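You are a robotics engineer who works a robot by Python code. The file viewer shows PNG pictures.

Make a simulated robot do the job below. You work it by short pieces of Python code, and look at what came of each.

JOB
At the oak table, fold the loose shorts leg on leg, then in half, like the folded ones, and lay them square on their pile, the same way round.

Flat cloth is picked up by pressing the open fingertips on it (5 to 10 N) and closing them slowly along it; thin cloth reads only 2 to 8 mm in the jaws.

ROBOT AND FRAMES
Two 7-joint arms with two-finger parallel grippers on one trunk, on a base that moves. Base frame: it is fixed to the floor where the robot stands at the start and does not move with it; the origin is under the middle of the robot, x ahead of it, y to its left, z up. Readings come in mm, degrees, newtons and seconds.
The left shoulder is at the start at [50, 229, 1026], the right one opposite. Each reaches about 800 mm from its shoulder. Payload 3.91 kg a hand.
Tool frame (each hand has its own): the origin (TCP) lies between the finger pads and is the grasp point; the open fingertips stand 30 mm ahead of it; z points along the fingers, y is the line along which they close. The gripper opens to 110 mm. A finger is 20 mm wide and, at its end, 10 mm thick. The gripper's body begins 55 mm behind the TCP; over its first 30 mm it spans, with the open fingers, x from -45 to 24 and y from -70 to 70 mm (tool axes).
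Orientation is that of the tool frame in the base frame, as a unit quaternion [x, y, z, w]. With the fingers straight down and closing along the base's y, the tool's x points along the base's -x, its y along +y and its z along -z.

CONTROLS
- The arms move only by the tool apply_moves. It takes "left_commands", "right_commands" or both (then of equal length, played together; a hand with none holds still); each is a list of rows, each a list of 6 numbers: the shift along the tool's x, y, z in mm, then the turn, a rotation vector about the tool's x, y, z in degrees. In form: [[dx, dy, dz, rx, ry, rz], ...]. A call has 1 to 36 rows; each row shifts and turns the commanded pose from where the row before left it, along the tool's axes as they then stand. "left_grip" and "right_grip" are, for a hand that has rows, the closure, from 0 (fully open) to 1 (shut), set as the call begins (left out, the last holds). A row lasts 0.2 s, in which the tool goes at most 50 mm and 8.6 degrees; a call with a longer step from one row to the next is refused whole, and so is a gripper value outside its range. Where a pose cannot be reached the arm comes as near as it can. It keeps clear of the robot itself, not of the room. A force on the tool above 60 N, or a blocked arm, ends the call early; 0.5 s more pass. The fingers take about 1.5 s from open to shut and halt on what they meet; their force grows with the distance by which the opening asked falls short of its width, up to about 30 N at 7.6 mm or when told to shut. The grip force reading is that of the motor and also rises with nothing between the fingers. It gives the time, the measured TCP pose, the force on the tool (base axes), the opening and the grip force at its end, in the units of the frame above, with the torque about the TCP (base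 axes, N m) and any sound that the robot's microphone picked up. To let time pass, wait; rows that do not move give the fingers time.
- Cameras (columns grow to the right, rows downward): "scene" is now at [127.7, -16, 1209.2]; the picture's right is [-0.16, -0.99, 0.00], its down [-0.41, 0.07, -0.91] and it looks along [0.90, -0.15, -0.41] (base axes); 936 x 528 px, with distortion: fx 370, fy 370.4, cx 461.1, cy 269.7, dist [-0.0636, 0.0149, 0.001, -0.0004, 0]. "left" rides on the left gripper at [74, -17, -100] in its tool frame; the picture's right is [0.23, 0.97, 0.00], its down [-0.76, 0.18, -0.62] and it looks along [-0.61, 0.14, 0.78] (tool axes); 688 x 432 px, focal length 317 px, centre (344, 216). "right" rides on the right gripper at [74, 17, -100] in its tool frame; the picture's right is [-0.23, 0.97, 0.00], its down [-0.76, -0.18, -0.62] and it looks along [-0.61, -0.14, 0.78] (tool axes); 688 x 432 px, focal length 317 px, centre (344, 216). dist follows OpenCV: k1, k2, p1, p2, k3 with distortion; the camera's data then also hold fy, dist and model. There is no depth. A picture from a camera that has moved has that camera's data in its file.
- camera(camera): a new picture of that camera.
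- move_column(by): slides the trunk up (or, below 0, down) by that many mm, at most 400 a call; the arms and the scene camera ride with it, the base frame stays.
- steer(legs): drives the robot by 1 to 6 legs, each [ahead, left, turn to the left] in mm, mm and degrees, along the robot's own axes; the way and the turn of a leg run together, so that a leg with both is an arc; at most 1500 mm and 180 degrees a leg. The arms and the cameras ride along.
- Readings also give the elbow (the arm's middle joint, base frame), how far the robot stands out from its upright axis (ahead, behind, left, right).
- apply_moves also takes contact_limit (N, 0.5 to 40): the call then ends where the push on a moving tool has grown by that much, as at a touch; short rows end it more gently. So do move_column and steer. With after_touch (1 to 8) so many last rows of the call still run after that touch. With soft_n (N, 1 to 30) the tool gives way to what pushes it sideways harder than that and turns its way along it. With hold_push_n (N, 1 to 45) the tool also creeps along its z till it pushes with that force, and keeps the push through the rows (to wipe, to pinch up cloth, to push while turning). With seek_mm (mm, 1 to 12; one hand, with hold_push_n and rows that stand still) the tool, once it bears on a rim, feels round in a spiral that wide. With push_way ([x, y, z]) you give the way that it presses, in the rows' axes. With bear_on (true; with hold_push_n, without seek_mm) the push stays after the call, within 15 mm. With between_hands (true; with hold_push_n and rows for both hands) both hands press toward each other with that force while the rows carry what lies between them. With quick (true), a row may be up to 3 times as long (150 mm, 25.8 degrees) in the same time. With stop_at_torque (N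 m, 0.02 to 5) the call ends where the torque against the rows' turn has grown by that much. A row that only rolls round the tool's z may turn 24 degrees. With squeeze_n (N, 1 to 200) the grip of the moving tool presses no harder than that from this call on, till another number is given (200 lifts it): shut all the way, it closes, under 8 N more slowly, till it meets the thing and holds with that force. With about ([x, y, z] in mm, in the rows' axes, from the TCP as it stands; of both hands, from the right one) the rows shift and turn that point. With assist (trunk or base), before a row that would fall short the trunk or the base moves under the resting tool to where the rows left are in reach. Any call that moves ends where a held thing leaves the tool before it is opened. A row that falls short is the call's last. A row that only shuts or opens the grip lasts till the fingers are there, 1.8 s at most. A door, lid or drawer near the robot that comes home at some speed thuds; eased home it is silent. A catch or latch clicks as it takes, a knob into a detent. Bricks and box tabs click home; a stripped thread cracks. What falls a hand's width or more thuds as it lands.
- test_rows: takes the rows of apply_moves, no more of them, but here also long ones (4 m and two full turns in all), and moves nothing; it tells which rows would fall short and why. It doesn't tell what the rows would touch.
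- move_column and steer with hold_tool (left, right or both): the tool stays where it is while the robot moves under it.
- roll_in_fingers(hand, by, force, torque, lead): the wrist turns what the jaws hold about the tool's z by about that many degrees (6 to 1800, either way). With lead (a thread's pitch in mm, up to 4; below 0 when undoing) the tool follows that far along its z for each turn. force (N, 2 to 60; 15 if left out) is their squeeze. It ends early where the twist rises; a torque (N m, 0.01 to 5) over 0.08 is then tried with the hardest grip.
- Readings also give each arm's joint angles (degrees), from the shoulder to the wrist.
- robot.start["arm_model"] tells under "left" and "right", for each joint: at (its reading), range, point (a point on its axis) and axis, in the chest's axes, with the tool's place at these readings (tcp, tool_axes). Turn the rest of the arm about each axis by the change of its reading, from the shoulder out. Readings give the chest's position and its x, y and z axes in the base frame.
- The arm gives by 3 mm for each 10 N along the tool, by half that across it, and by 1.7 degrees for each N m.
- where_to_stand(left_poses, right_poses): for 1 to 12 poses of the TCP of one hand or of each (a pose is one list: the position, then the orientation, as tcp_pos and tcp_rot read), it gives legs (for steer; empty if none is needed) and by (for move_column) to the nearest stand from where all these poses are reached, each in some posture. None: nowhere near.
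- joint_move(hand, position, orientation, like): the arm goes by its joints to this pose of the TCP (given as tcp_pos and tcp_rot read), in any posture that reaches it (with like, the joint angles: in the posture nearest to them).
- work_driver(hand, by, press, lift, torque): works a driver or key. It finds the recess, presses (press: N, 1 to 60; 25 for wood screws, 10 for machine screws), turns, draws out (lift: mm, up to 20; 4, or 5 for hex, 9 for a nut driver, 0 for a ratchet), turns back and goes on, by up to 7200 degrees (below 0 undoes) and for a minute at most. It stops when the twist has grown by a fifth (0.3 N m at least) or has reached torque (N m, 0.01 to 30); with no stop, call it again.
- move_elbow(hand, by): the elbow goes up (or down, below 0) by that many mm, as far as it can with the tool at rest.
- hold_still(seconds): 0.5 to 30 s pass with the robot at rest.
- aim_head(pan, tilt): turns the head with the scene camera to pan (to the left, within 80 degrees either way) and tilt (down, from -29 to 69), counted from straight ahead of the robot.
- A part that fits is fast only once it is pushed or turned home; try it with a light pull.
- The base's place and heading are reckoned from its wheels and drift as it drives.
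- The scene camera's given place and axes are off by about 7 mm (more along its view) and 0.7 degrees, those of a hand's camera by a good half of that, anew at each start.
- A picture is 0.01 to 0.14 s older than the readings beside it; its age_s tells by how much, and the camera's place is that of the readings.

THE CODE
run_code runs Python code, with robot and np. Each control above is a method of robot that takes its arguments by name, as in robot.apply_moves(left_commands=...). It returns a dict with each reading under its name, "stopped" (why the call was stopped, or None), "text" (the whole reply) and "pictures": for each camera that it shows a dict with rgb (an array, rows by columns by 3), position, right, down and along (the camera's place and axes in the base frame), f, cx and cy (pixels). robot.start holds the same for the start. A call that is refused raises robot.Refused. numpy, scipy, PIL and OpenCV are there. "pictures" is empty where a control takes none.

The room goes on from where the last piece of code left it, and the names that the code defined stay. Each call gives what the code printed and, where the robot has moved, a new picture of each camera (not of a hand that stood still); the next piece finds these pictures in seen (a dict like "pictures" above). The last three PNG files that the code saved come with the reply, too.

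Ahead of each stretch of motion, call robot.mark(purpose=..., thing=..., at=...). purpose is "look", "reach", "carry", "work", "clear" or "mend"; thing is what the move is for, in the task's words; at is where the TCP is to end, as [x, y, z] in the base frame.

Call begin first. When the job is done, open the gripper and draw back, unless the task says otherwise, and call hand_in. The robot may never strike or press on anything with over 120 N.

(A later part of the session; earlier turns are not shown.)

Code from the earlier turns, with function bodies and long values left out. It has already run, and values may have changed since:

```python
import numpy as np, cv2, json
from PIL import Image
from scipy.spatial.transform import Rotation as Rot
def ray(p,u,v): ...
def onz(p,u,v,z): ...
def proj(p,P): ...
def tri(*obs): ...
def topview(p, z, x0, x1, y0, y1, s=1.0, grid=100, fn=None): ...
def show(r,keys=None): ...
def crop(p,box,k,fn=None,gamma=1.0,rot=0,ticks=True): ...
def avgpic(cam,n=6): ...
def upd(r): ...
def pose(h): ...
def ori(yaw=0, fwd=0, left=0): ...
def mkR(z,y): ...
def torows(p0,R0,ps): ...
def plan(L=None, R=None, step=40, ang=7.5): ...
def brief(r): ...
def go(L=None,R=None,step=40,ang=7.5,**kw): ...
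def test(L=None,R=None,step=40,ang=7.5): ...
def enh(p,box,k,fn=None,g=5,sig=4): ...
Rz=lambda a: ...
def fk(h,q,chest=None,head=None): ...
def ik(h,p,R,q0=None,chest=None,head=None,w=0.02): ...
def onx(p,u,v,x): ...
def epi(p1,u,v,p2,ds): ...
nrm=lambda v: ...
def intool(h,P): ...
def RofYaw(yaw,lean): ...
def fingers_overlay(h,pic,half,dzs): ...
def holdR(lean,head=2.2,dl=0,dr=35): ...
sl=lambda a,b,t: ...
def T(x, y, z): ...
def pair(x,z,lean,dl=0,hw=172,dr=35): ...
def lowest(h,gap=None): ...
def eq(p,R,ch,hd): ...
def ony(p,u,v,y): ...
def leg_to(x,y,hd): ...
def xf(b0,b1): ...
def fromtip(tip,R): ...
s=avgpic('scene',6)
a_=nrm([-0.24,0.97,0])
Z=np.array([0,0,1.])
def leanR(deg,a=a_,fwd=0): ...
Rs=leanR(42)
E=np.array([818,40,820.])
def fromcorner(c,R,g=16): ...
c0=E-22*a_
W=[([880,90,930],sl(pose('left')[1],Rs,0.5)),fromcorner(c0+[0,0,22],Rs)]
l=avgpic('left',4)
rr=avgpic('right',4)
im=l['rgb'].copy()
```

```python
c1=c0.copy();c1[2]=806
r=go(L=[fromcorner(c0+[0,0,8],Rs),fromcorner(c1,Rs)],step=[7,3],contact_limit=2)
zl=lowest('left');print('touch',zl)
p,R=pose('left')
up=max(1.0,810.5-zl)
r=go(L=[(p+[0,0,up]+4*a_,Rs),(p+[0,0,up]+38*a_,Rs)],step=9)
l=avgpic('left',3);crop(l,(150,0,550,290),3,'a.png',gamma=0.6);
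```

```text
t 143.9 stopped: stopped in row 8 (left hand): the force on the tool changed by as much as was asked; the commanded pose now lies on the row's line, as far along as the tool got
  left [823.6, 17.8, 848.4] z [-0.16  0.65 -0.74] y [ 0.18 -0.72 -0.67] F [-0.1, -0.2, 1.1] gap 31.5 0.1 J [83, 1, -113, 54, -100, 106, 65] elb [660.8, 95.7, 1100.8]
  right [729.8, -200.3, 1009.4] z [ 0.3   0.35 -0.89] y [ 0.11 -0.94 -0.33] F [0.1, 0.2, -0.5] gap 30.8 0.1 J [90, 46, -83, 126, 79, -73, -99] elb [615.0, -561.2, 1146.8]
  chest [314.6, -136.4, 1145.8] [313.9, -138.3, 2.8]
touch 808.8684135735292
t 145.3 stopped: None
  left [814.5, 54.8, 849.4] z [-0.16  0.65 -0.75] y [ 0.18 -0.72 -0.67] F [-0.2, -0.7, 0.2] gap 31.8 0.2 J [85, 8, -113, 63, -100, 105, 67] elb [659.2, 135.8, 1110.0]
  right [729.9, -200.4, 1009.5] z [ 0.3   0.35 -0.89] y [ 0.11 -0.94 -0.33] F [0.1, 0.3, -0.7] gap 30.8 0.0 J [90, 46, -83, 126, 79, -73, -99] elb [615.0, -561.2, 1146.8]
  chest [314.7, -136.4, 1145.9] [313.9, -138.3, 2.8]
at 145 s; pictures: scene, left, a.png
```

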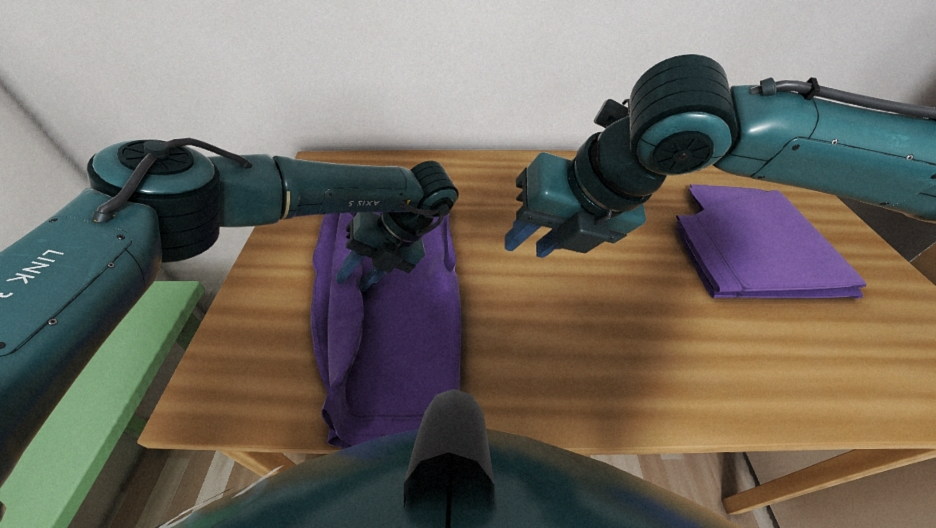

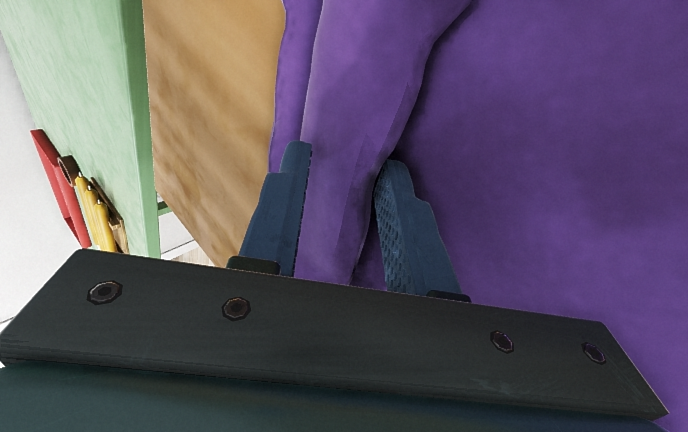

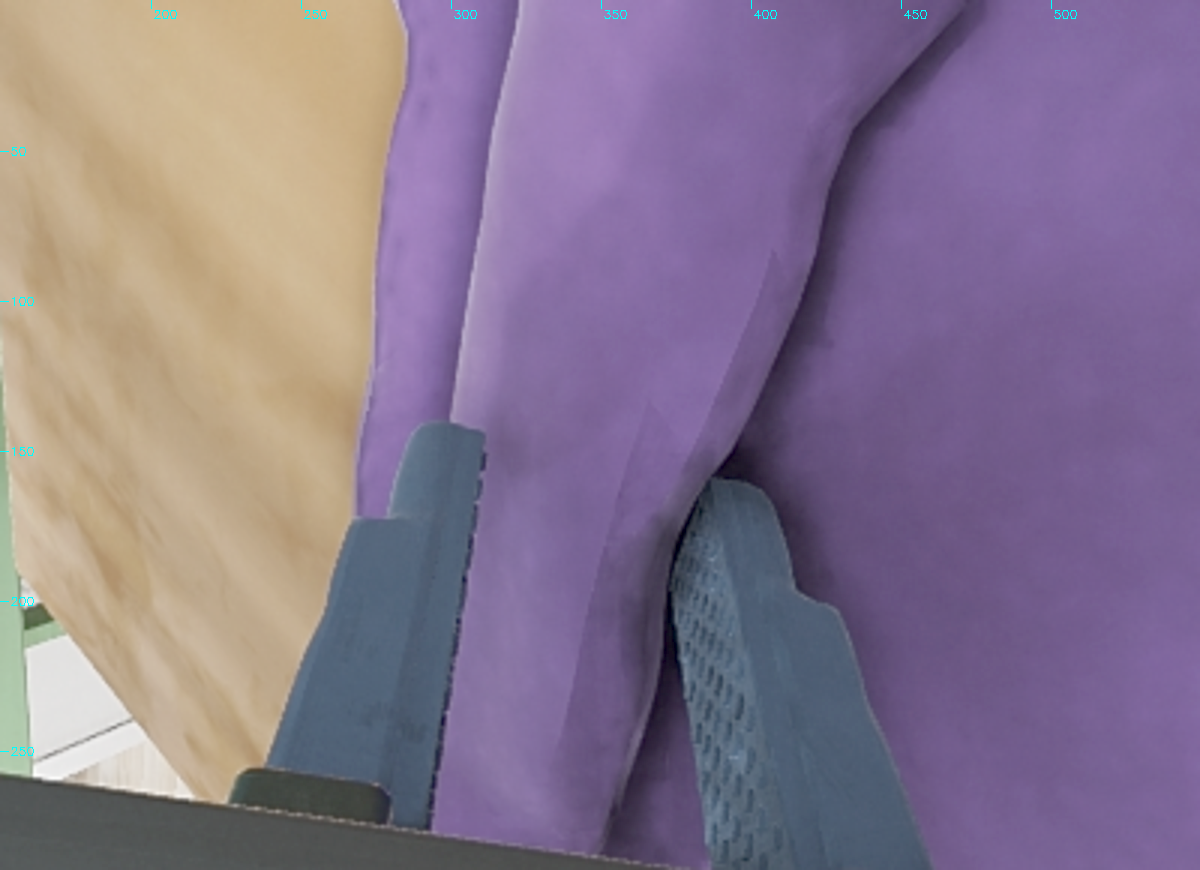

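```python
p,R=pose('left')
r=go(L=[(p+[0,0,5]+5*a_,Rs),(p+[0,0,9]+12*a_,Rs)],step=5)
l=avgpic('left',3);crop(l,(150,0,550,290),3,'a.png',gamma=0.6);
```

```text
t 146.6 stopped: None
  left [811.8, 66.2, 857.9] z [-0.16  0.65 -0.74] y [ 0.18 -0.72 -0.67] F [-0.3, -0.1, -0.3] gap 31.8 0.1 J [88, 10, -116, 66, -97, 104, 68] elb [659.0, 146.0, 1123.0]
  right [730.1, -200.3, 1009.5] z [ 0.3   0.35 -0.89] y [ 0.11 -0.94 -0.33] F [0.2, 0.2, -0.7] gap 30.8 0.1 J [90, 46, -83, 126, 79, -73, -99] elb [616.1, -561.0, 1146.8]
  chest [314.6, -136.5, 1144.8] [313.9, -138.3, 2.8]
at 147 s; pictures: scene, left, a.png
```

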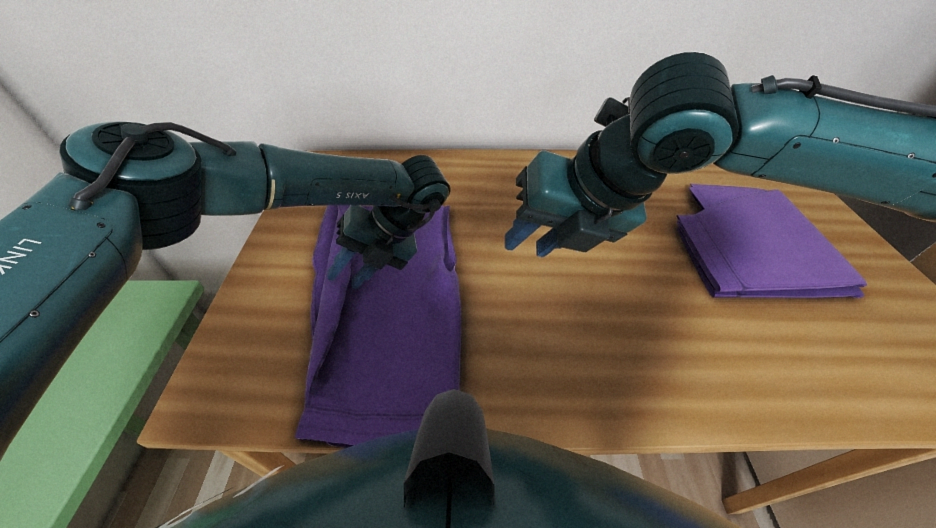

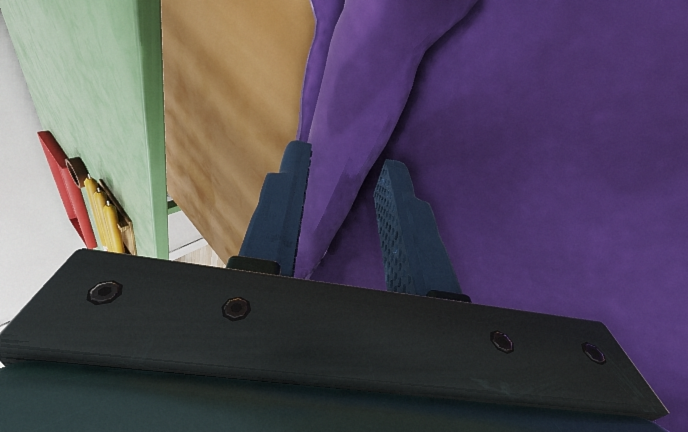

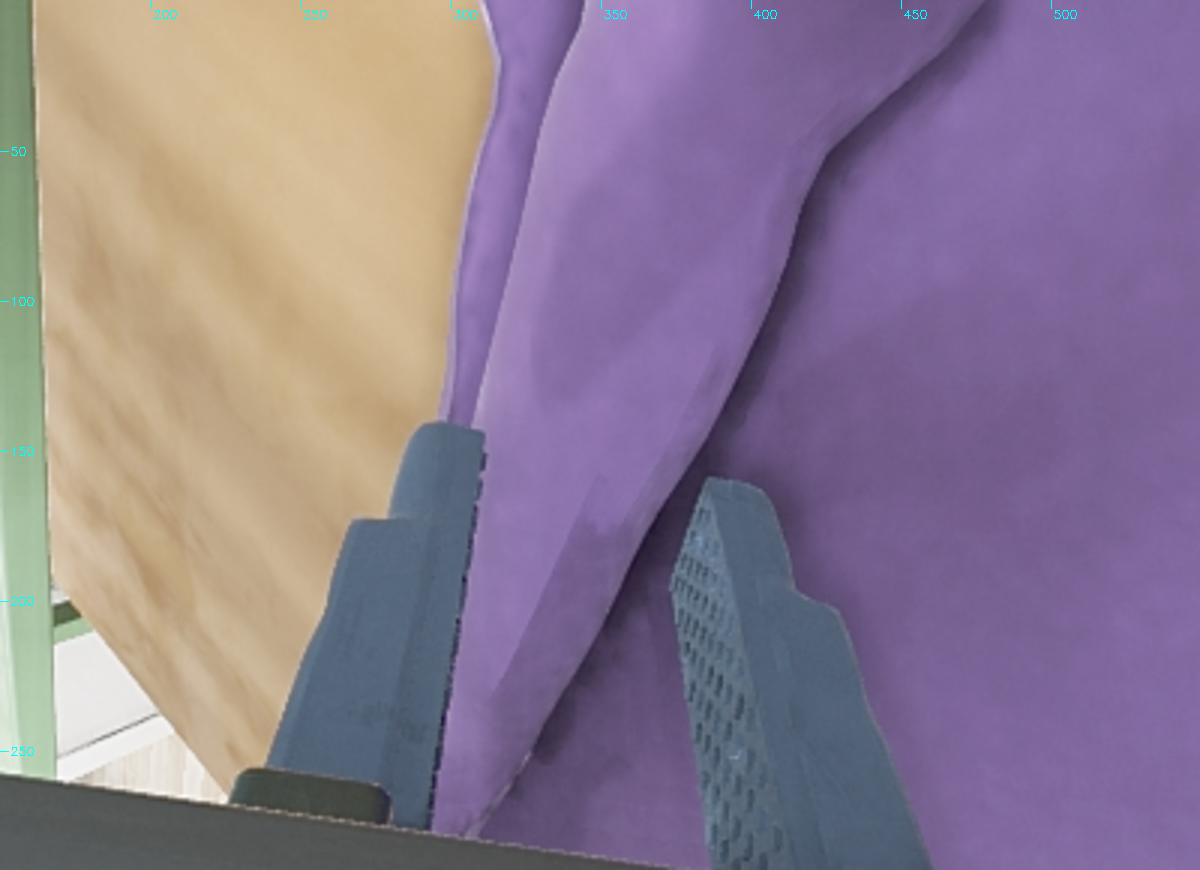

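```python
s=avgpic('scene',4);l=avgpic('left',3);rr=avgpic('right',4)
a=topview(s,820,500,1150,-250,300,1.4,grid=50);c=topview(rr,820,500,1150,-250,300,1.4,grid=50)
Image.fromarray((255*(np.hstack([a,c])/255)**0.7).astype(np.uint8)).save('a.png')
crop(s,(280,180,490,460),4,'b.png',gamma=0.6);
```

```text
at 147 s; pictures: a.png, b.png
```

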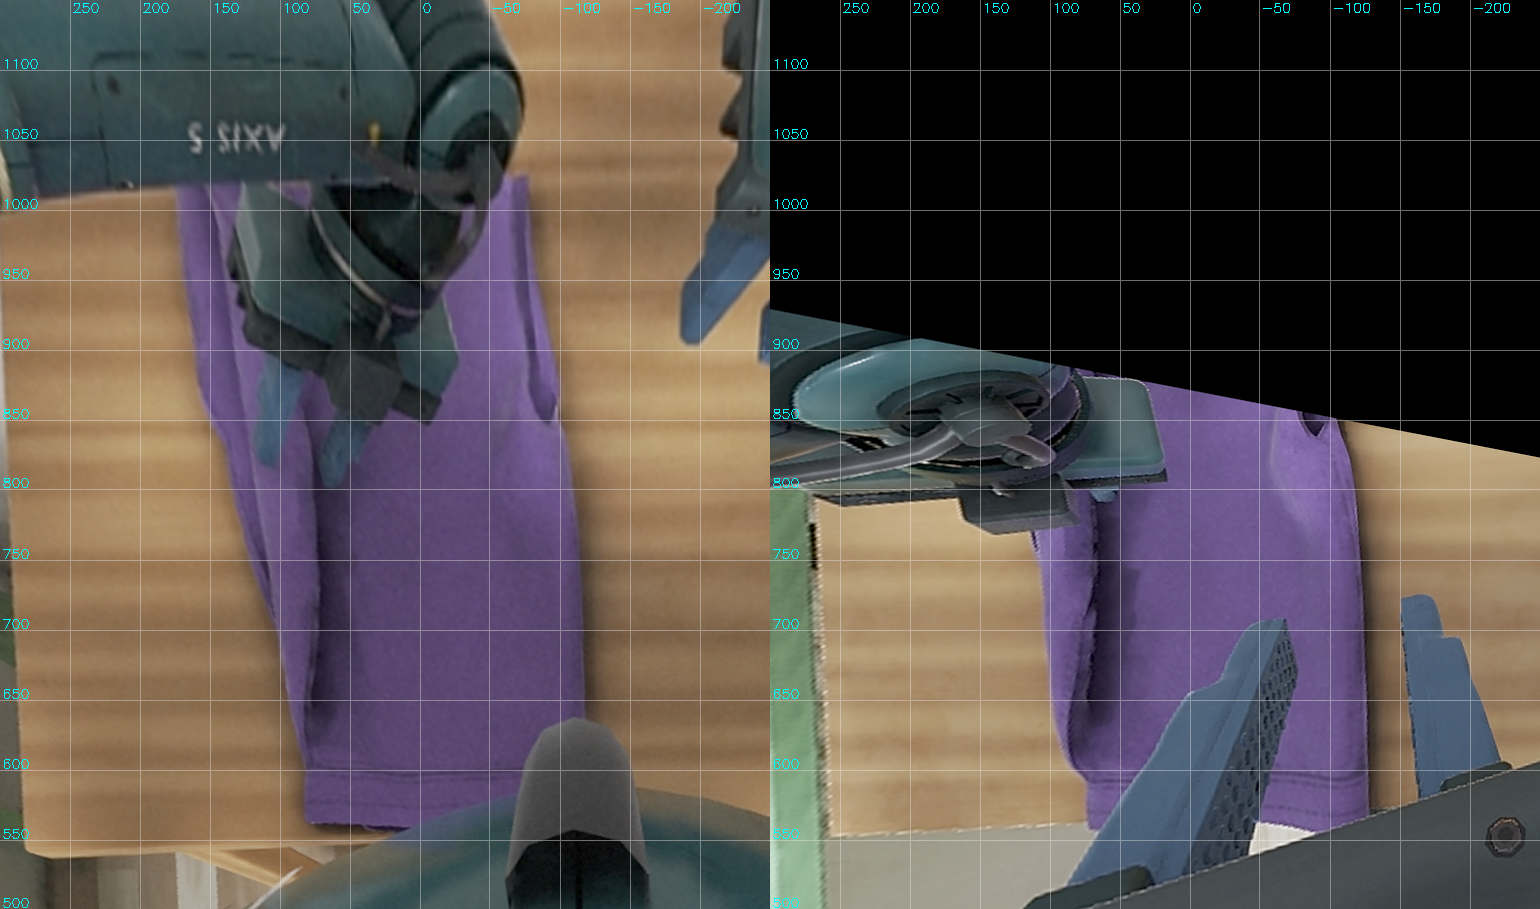

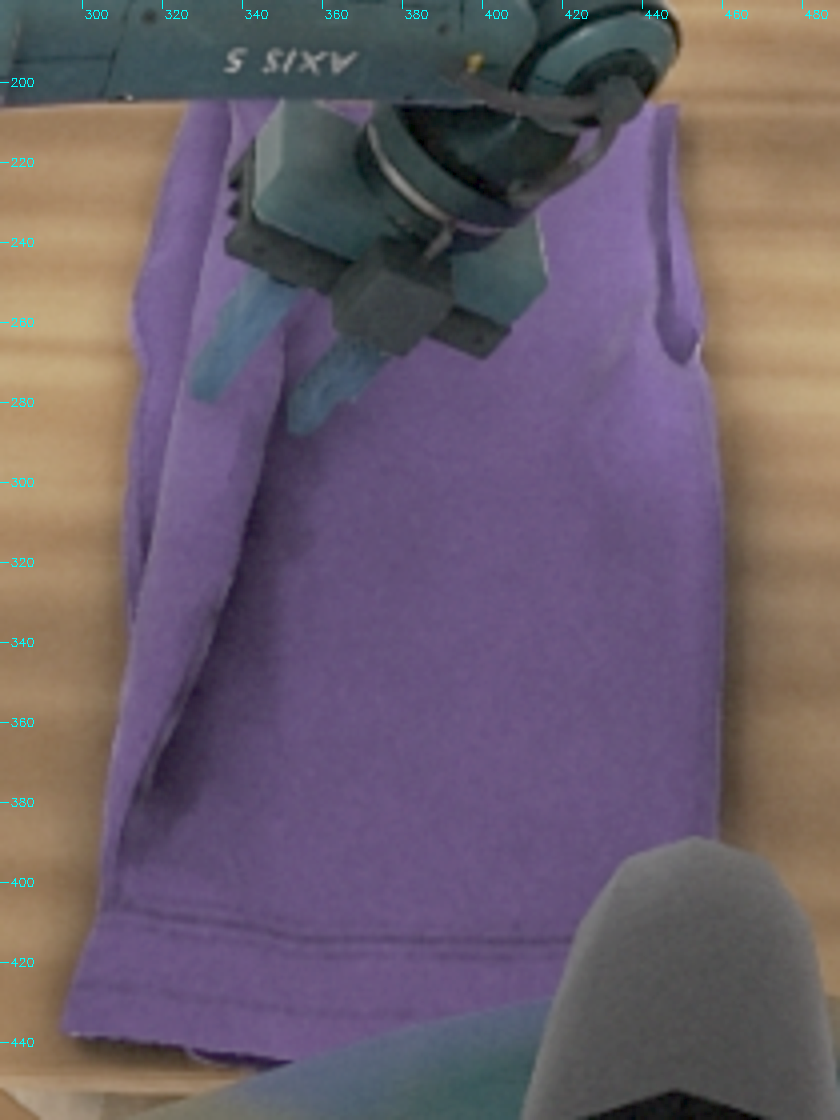

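```python
def leanF(deg,fwd):
    return Rot.from_rotvec(np.radians(fwd)*np.array([-a_[1],a_[0],0])*-1*-1)*leanR(deg) if False else Rot.from_rotvec(-np.radians(fwd)*a_)*leanR(deg)
print(leanF(35,20).as_matrix().round(2))
g=32
W=[fromcorner([812,80,826],leanF(40,0),g),fromcorner([825,112,826],leanF(38,6),g),fromcorner([860,140,830],leanF(35,14),g),fromcorner([900,160,834],leanF(32,22),g)]
test(L=W)
robot.mark(purpose='mend',thing='rolled side seam of the loose shorts',at=W[-1][0].round().tolist())
r=go(L=W,step=12,left_grip=0.42)
s=avgpic('scene',4);l=avgpic('left',3)
a=topview(s,820,500,1150,-250,300,1.4,grid=50);c=topview(l,820,500,1150,-250,300,1.4,grid=50)
Image.fromarray((255*(np.hstack([a,c])/255)**0.7).astype(np.uint8)).save('a.png')
```

```text
[[ 0.91  0.39  0.13]
 [ 0.23 -0.75  0.62]
 [ 0.34 -0.54 -0.77]]
every row is in reach
t 149.9 stopped: None
  left [877.2, 175.9, 878.6] z [ 0.18  0.59 -0.79] y [ 0.4  -0.78 -0.49] F [-0.4, -0.3, -0.1] gap 63.7 0.1 J [93, 28, -118, 76, -114, 85, 72] elb [629.0, 236.9, 1150.0]
  right [729.9, -200.3, 1009.5] z [ 0.3   0.35 -0.89] y [ 0.11 -0.94 -0.33] F [0.1, 0.2, -1.0] gap 30.8 0.0 J [90, 46, -83, 126, 79, -73, -99] elb [615.8, -560.9, 1146.1]
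  chest [314.6, -136.5, 1144.8] [313.9, -138.3, 2.8]
at 150 s; pictures: scene, left, a.png
```

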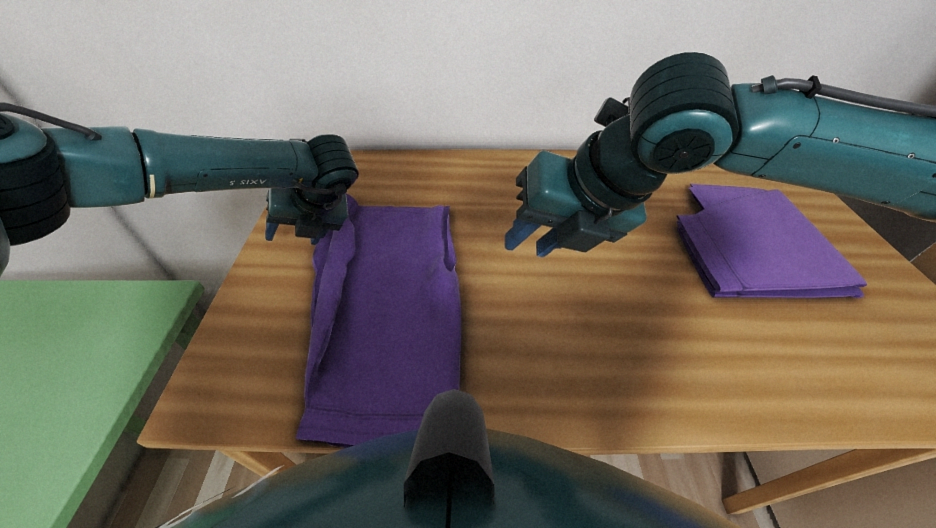

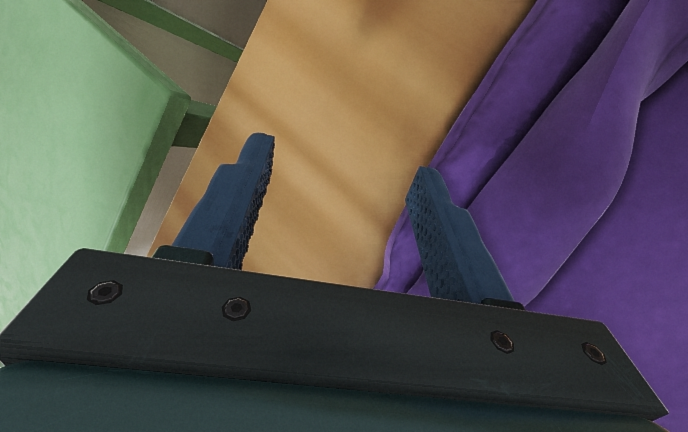

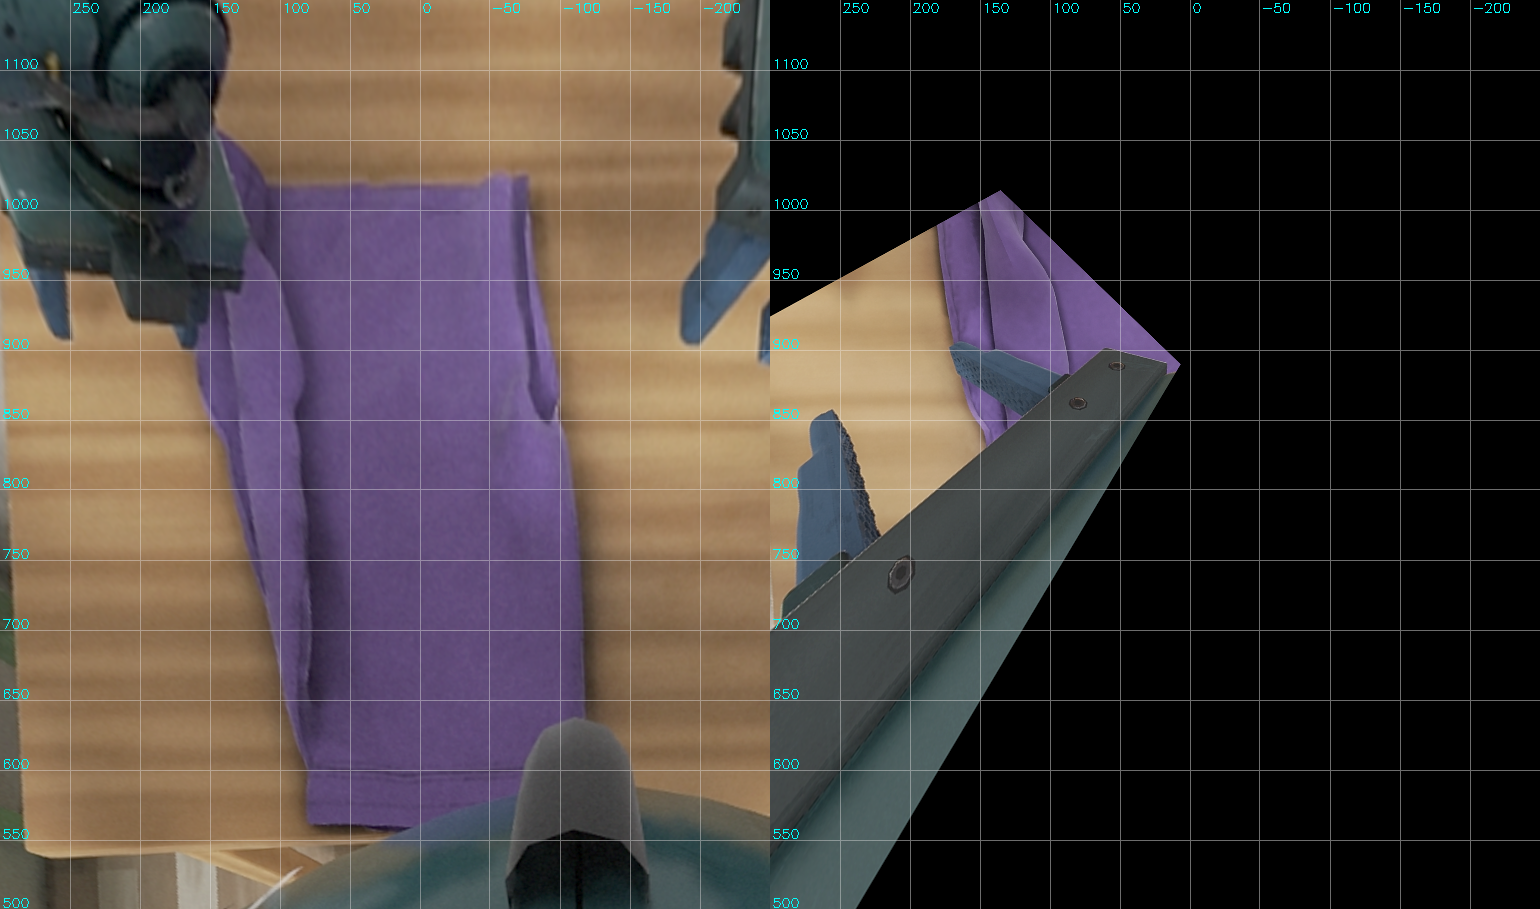

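```python
rr=avgpic('right',6)
crop(rr,(90,0,290,290),4,'a.png',gamma=0.6)
crop(s,(280,220,400,450),5,'b.png',gamma=0.6)
for uv in[(348,260),(343,285),(338,310),(331,335),(323,360)]:
    print(uv,[(z,onz(s,*uv,z).round()[:2].tolist(),proj(rr,onz(s,*uv,z))[0].round().tolist()) for z in(815,830,845)])
```

```text
(348, 260) [(815, [869.0, 93.0], [163.0, 22.0]), (830, [855.0, 86.0], [160.0, 33.0]), (845, [841.0, 79.0], [156.0, 45.0])]
(343, 285) [(815, [811.0, 86.0], [182.0, 76.0]), (830, [799.0, 80.0], [178.0, 87.0]), (845, [787.0, 73.0], [175.0, 98.0])]
(338, 310) [(815, [760.0, 81.0], [197.0, 120.0]), (830, [750.0, 74.0], [194.0, 130.0]), (845, [739.0, 67.0], [190.0, 141.0])]
(331, 335) [(815, [714.0, 79.0], [208.0, 157.0]), (830, [705.0, 72.0], [204.0, 167.0]), (845, [696.0, 66.0], [201.0, 177.0])]
(323, 360) [(815, [672.0, 79.0], [216.0, 188.0]), (830, [665.0, 72.0], [213.0, 197.0]), (845, [657.0, 66.0], [209.0, 207.0])]
at 150 s; pictures: a.png, b.png
```

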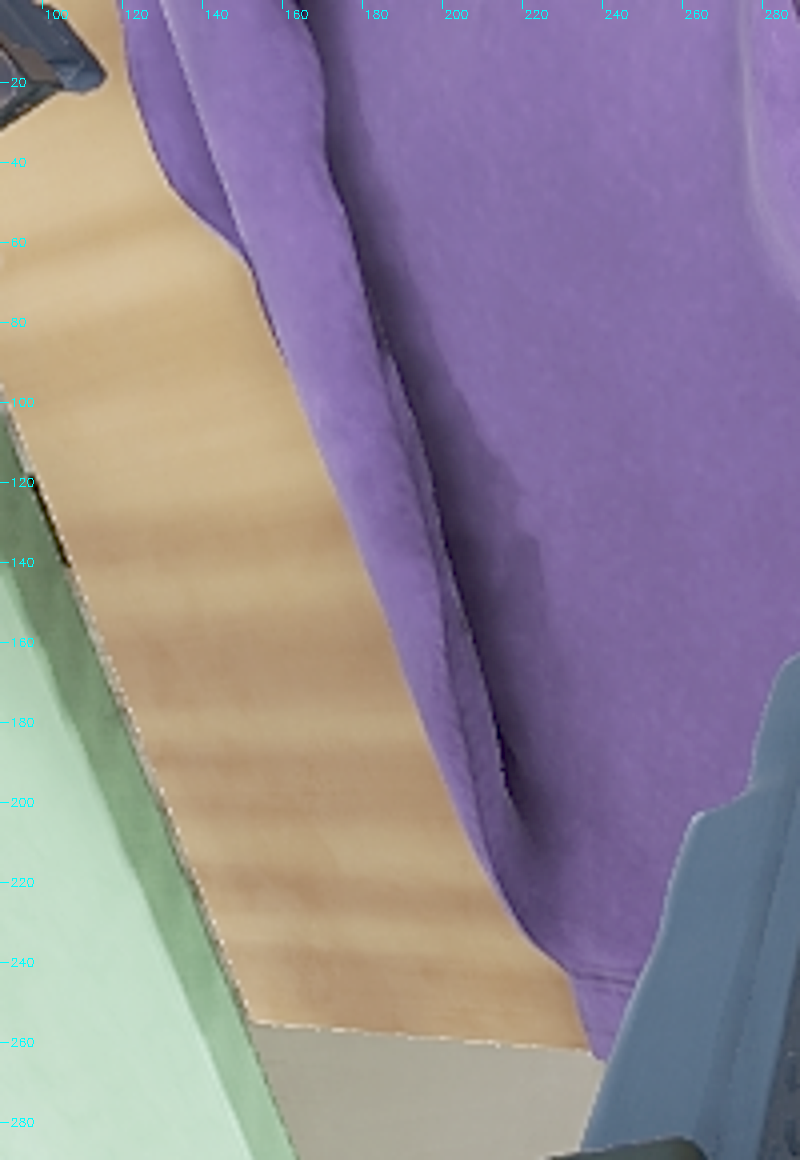

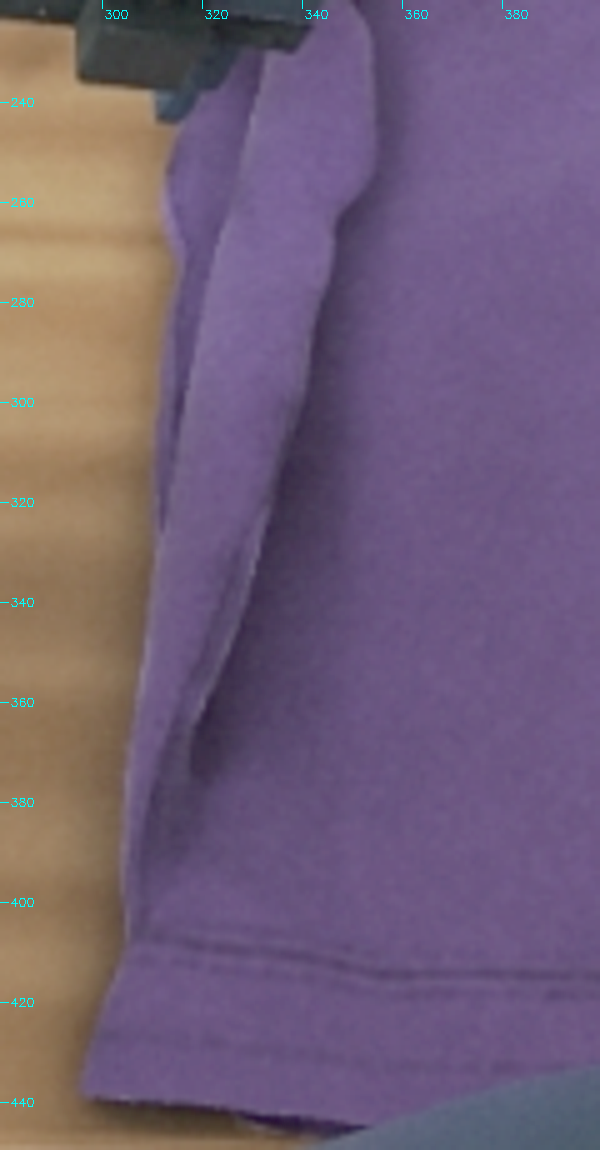

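```python
g=25;Rs=leanR(40)
p,R=pose('left')
c0=np.array([785,45,812.])
W=[(p+[-25,-40,35],sl(R,Rs,0.4)),(fromcorner(c0,Rs,g)[0]+[5,15,45],Rs),fromcorner(c0,Rs,g)]
test(L=W)
robot.mark(purpose='mend',thing='rolled side seam of the loose shorts',at=W[-1][0].round().tolist())
r=go(L=W,step=[35,35,16],left_grip=0.545)
l=avgpic('left',4)
im=l['rgb'].copy()
for uv in[(346,263),(343,285),(338,310),(331,335)]:
    for z,c in((820,(255,255,0)),(830,(0,255,0)),(840,(0,255,255))):
        cv2.circle(im,tuple(proj(l,onz(s,*uv,z))[0].round().astype(int).tolist()),1,c,-1)
crop(im,(150,0,550,290),3,'a.png',gamma=0.6);
```

```text
every row is in reach
t 151.8 stopped: None
  left [783.2, 51.5, 856.9] z [-0.16  0.63 -0.76] y [ 0.19 -0.74 -0.65] F [-0.4, -0.2, -0.2] gap 49.7 0.0 J [90, 11, -118, 75, -93, 102, 75] elb [658.1, 152.8, 1136.0]
  right [730.0, -200.3, 1009.5] z [ 0.3   0.35 -0.89] y [ 0.11 -0.94 -0.33] F [0.2, 0.0, -0.6] gap 30.8 0.0 J [90, 46, -83, 126, 79, -73, -99] elb [615.8, -560.9, 1146.1]
  chest [314.7, -136.5, 1143.1] [313.9, -138.3, 2.8]
at 152 s; pictures: scene, left, a.png
```

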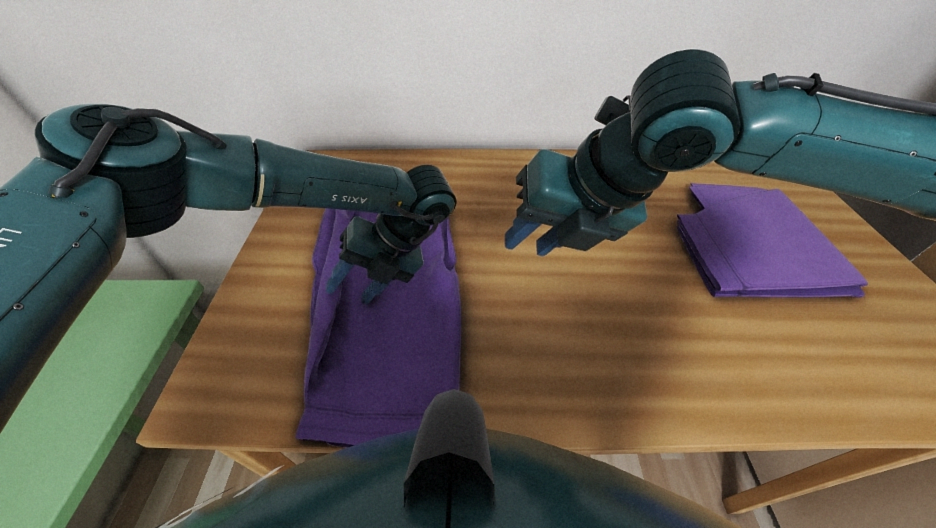

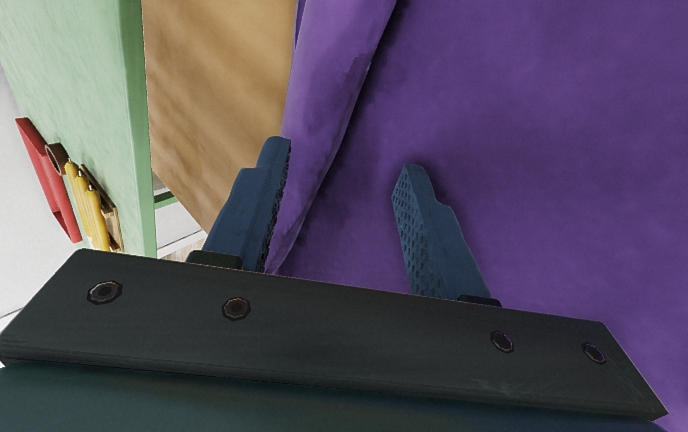

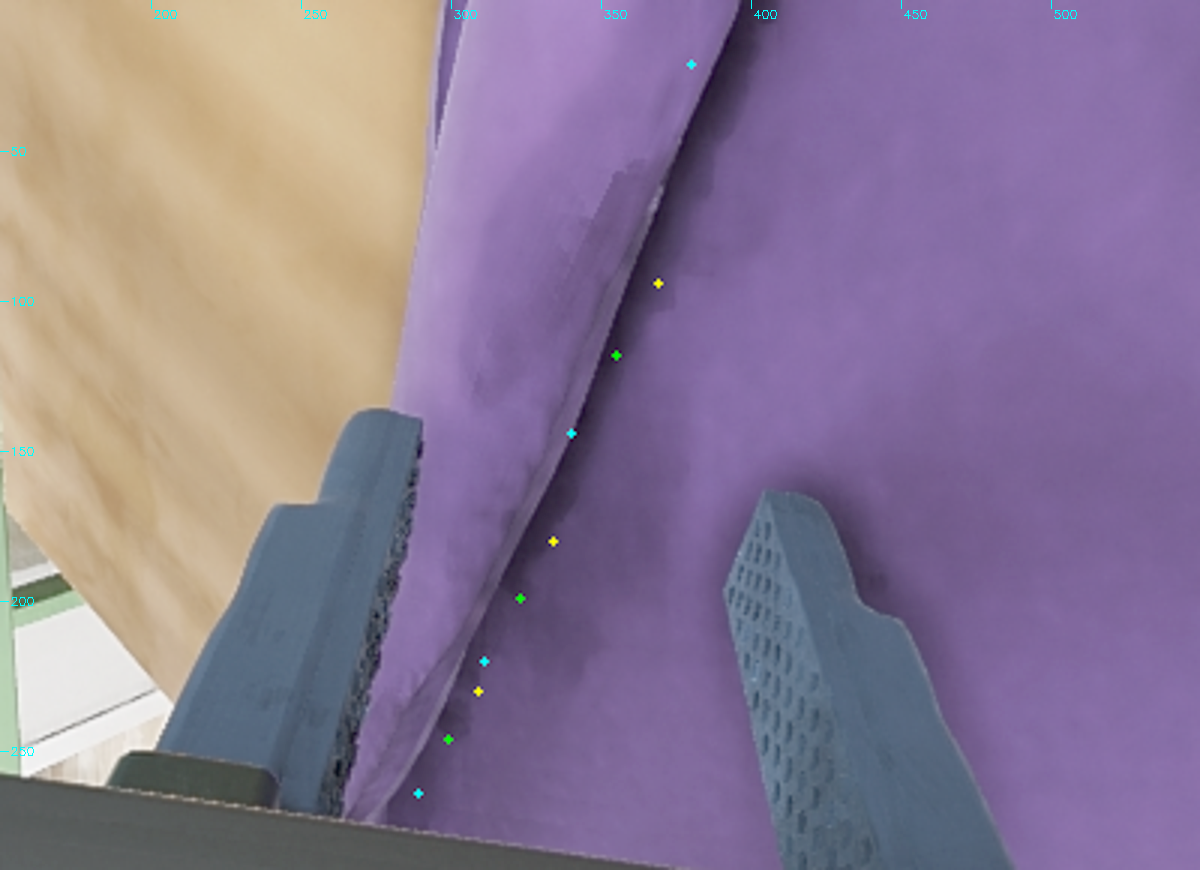

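```python
p,R=pose('left')
r=go(L=[(p+40*a_,Rs)],step=10)
l0=avgpic('left',2)
r=upd(robot.apply_moves(left_commands=[[0]*6]*4,left_grip=1.0));brief(r)
l=avgpic('left',2)
Image.fromarray(np.hstack([crop(l0,(200,0,500,290),3,gamma=0.6),crop(l,(200,0,500,290),3,gamma=0.6)])).save('a.png')
```

```text
t 153.0 stopped: None
  left [773.4, 90.6, 856.6] z [-0.15  0.62 -0.77] y [ 0.19 -0.75 -0.64] F [-0.5, 0.1, -0.4] gap 49.7 0.0 J [92, 18, -120, 82, -95, 100, 75] elb [649.0, 189.9, 1143.0]
  right [729.9, -200.2, 1009.5] z [ 0.3   0.35 -0.89] y [ 0.11 -0.94 -0.33] F [0.1, 0.4, -0.5] gap 30.8 0.0 J [90, 46, -83, 126, 79, -73, -99] elb [615.8, -560.9, 1146.1]
  chest [314.6, -136.3, 1143.1] [313.9, -138.2, 2.8]
t 154.8 stopped: None
  left [773.6, 90.4, 856.7] z [-0.15  0.62 -0.77] y [ 0.19 -0.75 -0.64] F [-0.5, 0.0, -0.4] gap 2.4 30.5 J [92, 18, -120, 82, -95, 100, 75] elb [649.0, 189.9, 1143.0]
  right [730.0, -200.3, 1009.5] z [ 0.3   0.35 -0.89] y [ 0.11 -0.94 -0.33] F [0.1, 0.5, -0.8] gap 30.8 0.0 J [90, 46, -83, 126, 79, -73, -99] elb [615.8, -560.9, 1146.1]
  chest [314.7, -136.5, 1143.1] [313.9, -138.3, 2.8]
at 155 s; pictures: scene, left, a.png
```

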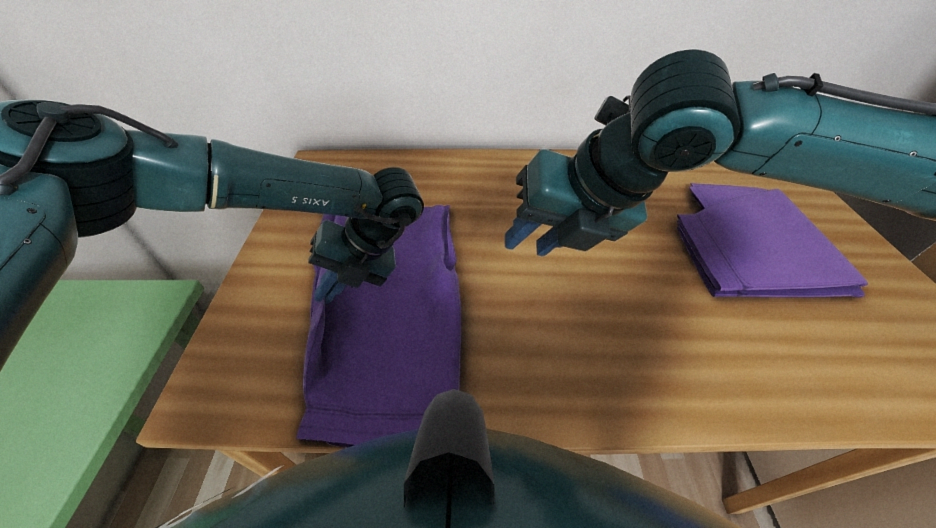

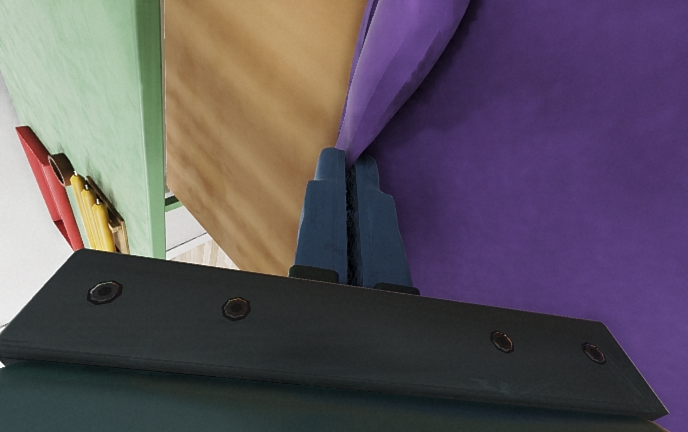

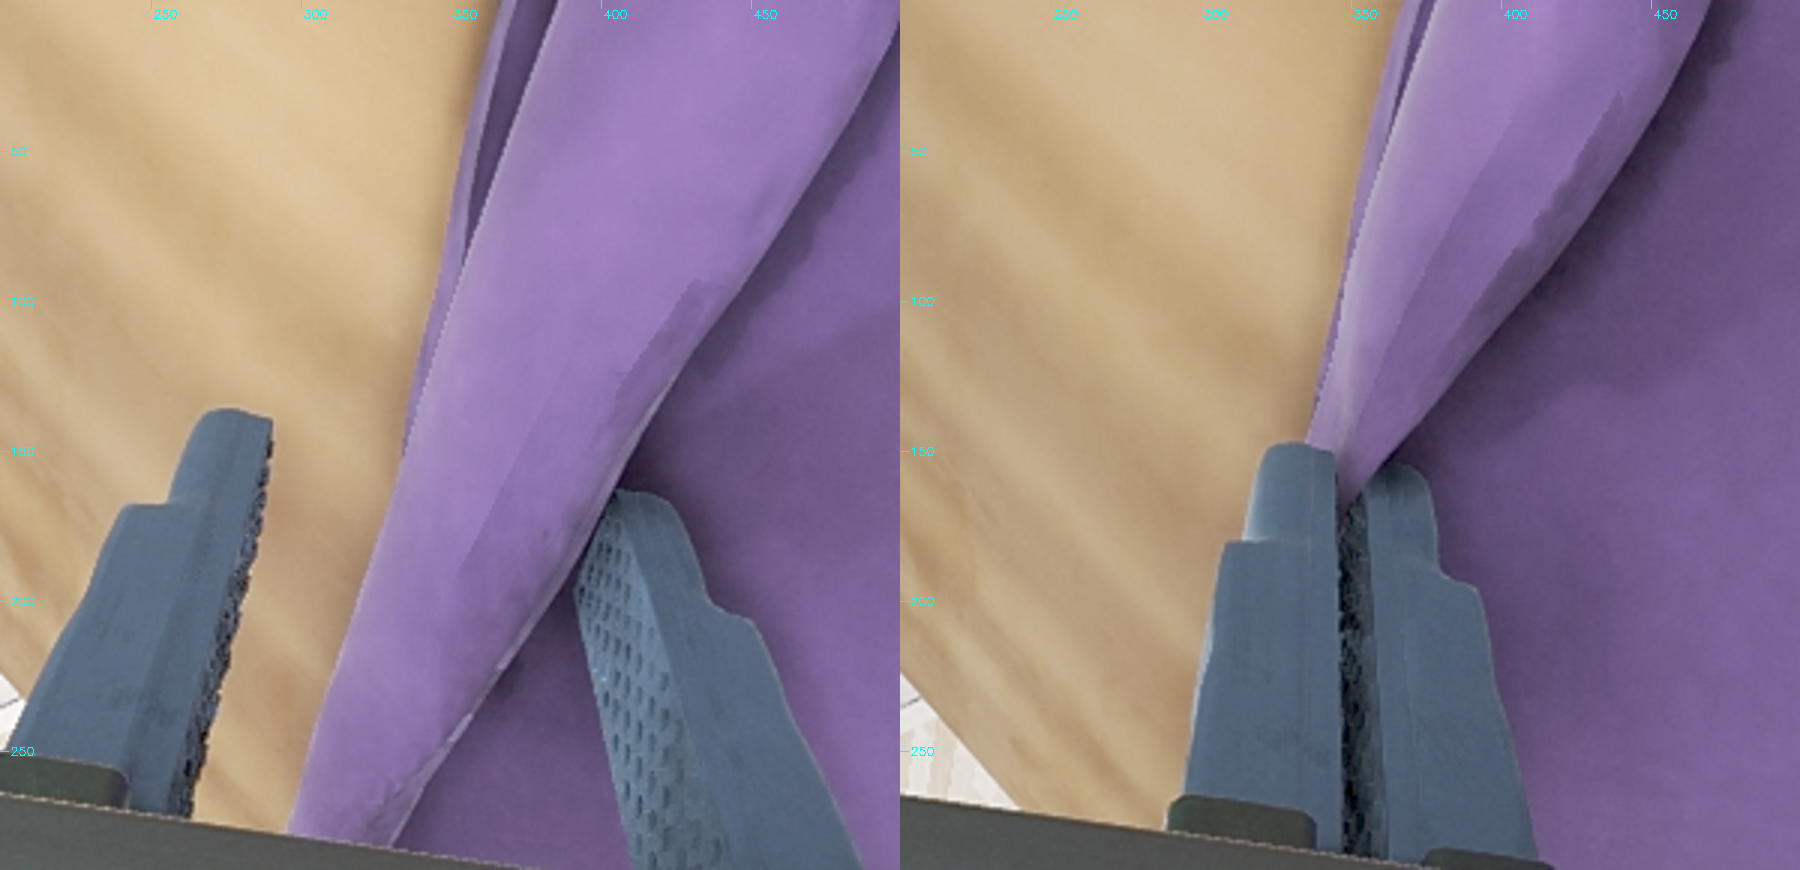

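```python
W=[fromtip([767,116,852],leanR(20)),fromtip([766,120,872],leanR(-10)),fromtip([768,118,888],leanR(-35))]
test(L=W)
robot.mark(purpose='mend',thing='rolled side seam of the loose shorts',at=W[-1][0].round().tolist())
r=go(L=W,step=12,ang=7)
s=avgpic('scene',4);l=avgpic('left',3)
a=topview(s,820,500,1150,-250,300,1.4,grid=50);c=crop(s,(280,170,490,460),3.14,gamma=1)
Image.fromarray((255*(np.hstack([a,c[:910]])/255)**0.7).astype(np.uint8)).save('a.png')
```

```text
every row is in reach
t 157.7 stopped: None
  left [764.9, 133.8, 913.3] z [ 0.14 -0.55 -0.82] y [ 0.2  -0.8   0.57] F [-0.2, 0.5, -0.9] gap 2.4 29.5 J [83, 67, -96, 101, -66, 56, 35] elb [479.0, 377.9, 1129.0]
  right [730.0, -200.5, 1009.5] z [ 0.3   0.35 -0.89] y [ 0.11 -0.94 -0.33] F [-0.1, 0.1, -0.6] gap 30.8 0.1 J [90, 46, -83, 126, 78, -72, -99] elb [614.8, -561.1, 1148.1]
  chest [314.6, -136.4, 1147.7] [313.9, -138.3, 2.8]
Traceback (most recent call last):
  File "code70", line 8, in <module>
    Image.fromarray((255*(np.hstack([a,c[:910]])/255)**0.7).astype(np.uint8)).save('a.png')
                          ~~~~~~~~~^^^^^^^^^^^^^
ValueError: all the input array dimensions except for the concatenation axis must match exactly, but along dimension 0, the array at index 0 has size 909 and the array at index 1 has size 910
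at 158 s; pictures: scene, left
```

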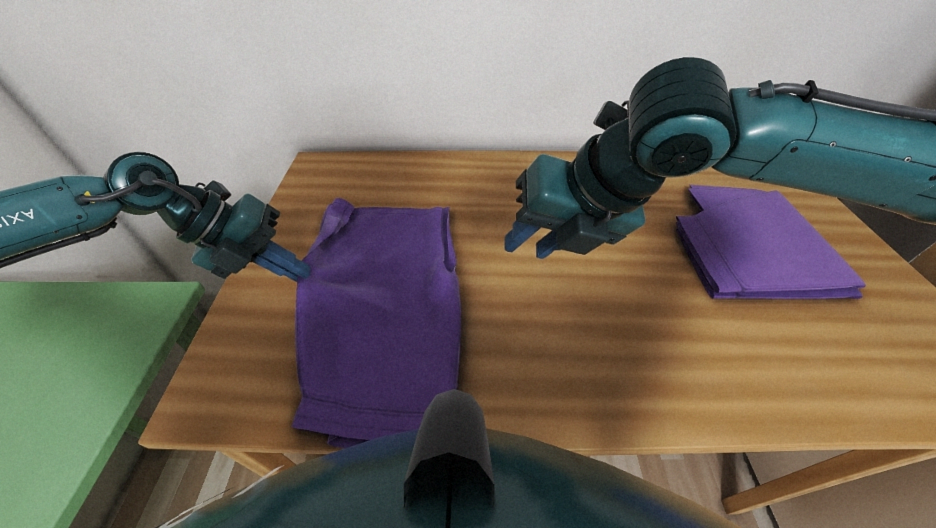

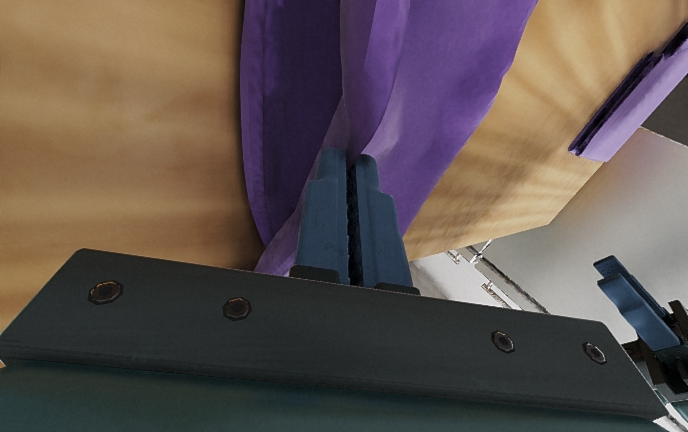

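```python
def side(ims,fn,gamma=1.0):
    h=max(i.shape[0] for i in ims)
    o=np.hstack([np.pad(i,((0,h-i.shape[0]),(0,0),(0,0))) for i in ims])
    Image.fromarray((255*(o/255)**gamma).astype(np.uint8)).save(fn)
s=avgpic('scene',6);rr=avgpic('right',4)
side([topview(s,820,500,1150,-250,300,1.4,grid=50),topview(rr,820,500,1150,-250,300,1.4,grid=50)],'a.png',0.7)
side([crop(s,(280,180,480,460),3.6),enh(s,(280,180,480,460),3.6,g=4,sig=3)],'b.png',0.7)
```

```text
at 158 s; pictures: a.png, b.png
```

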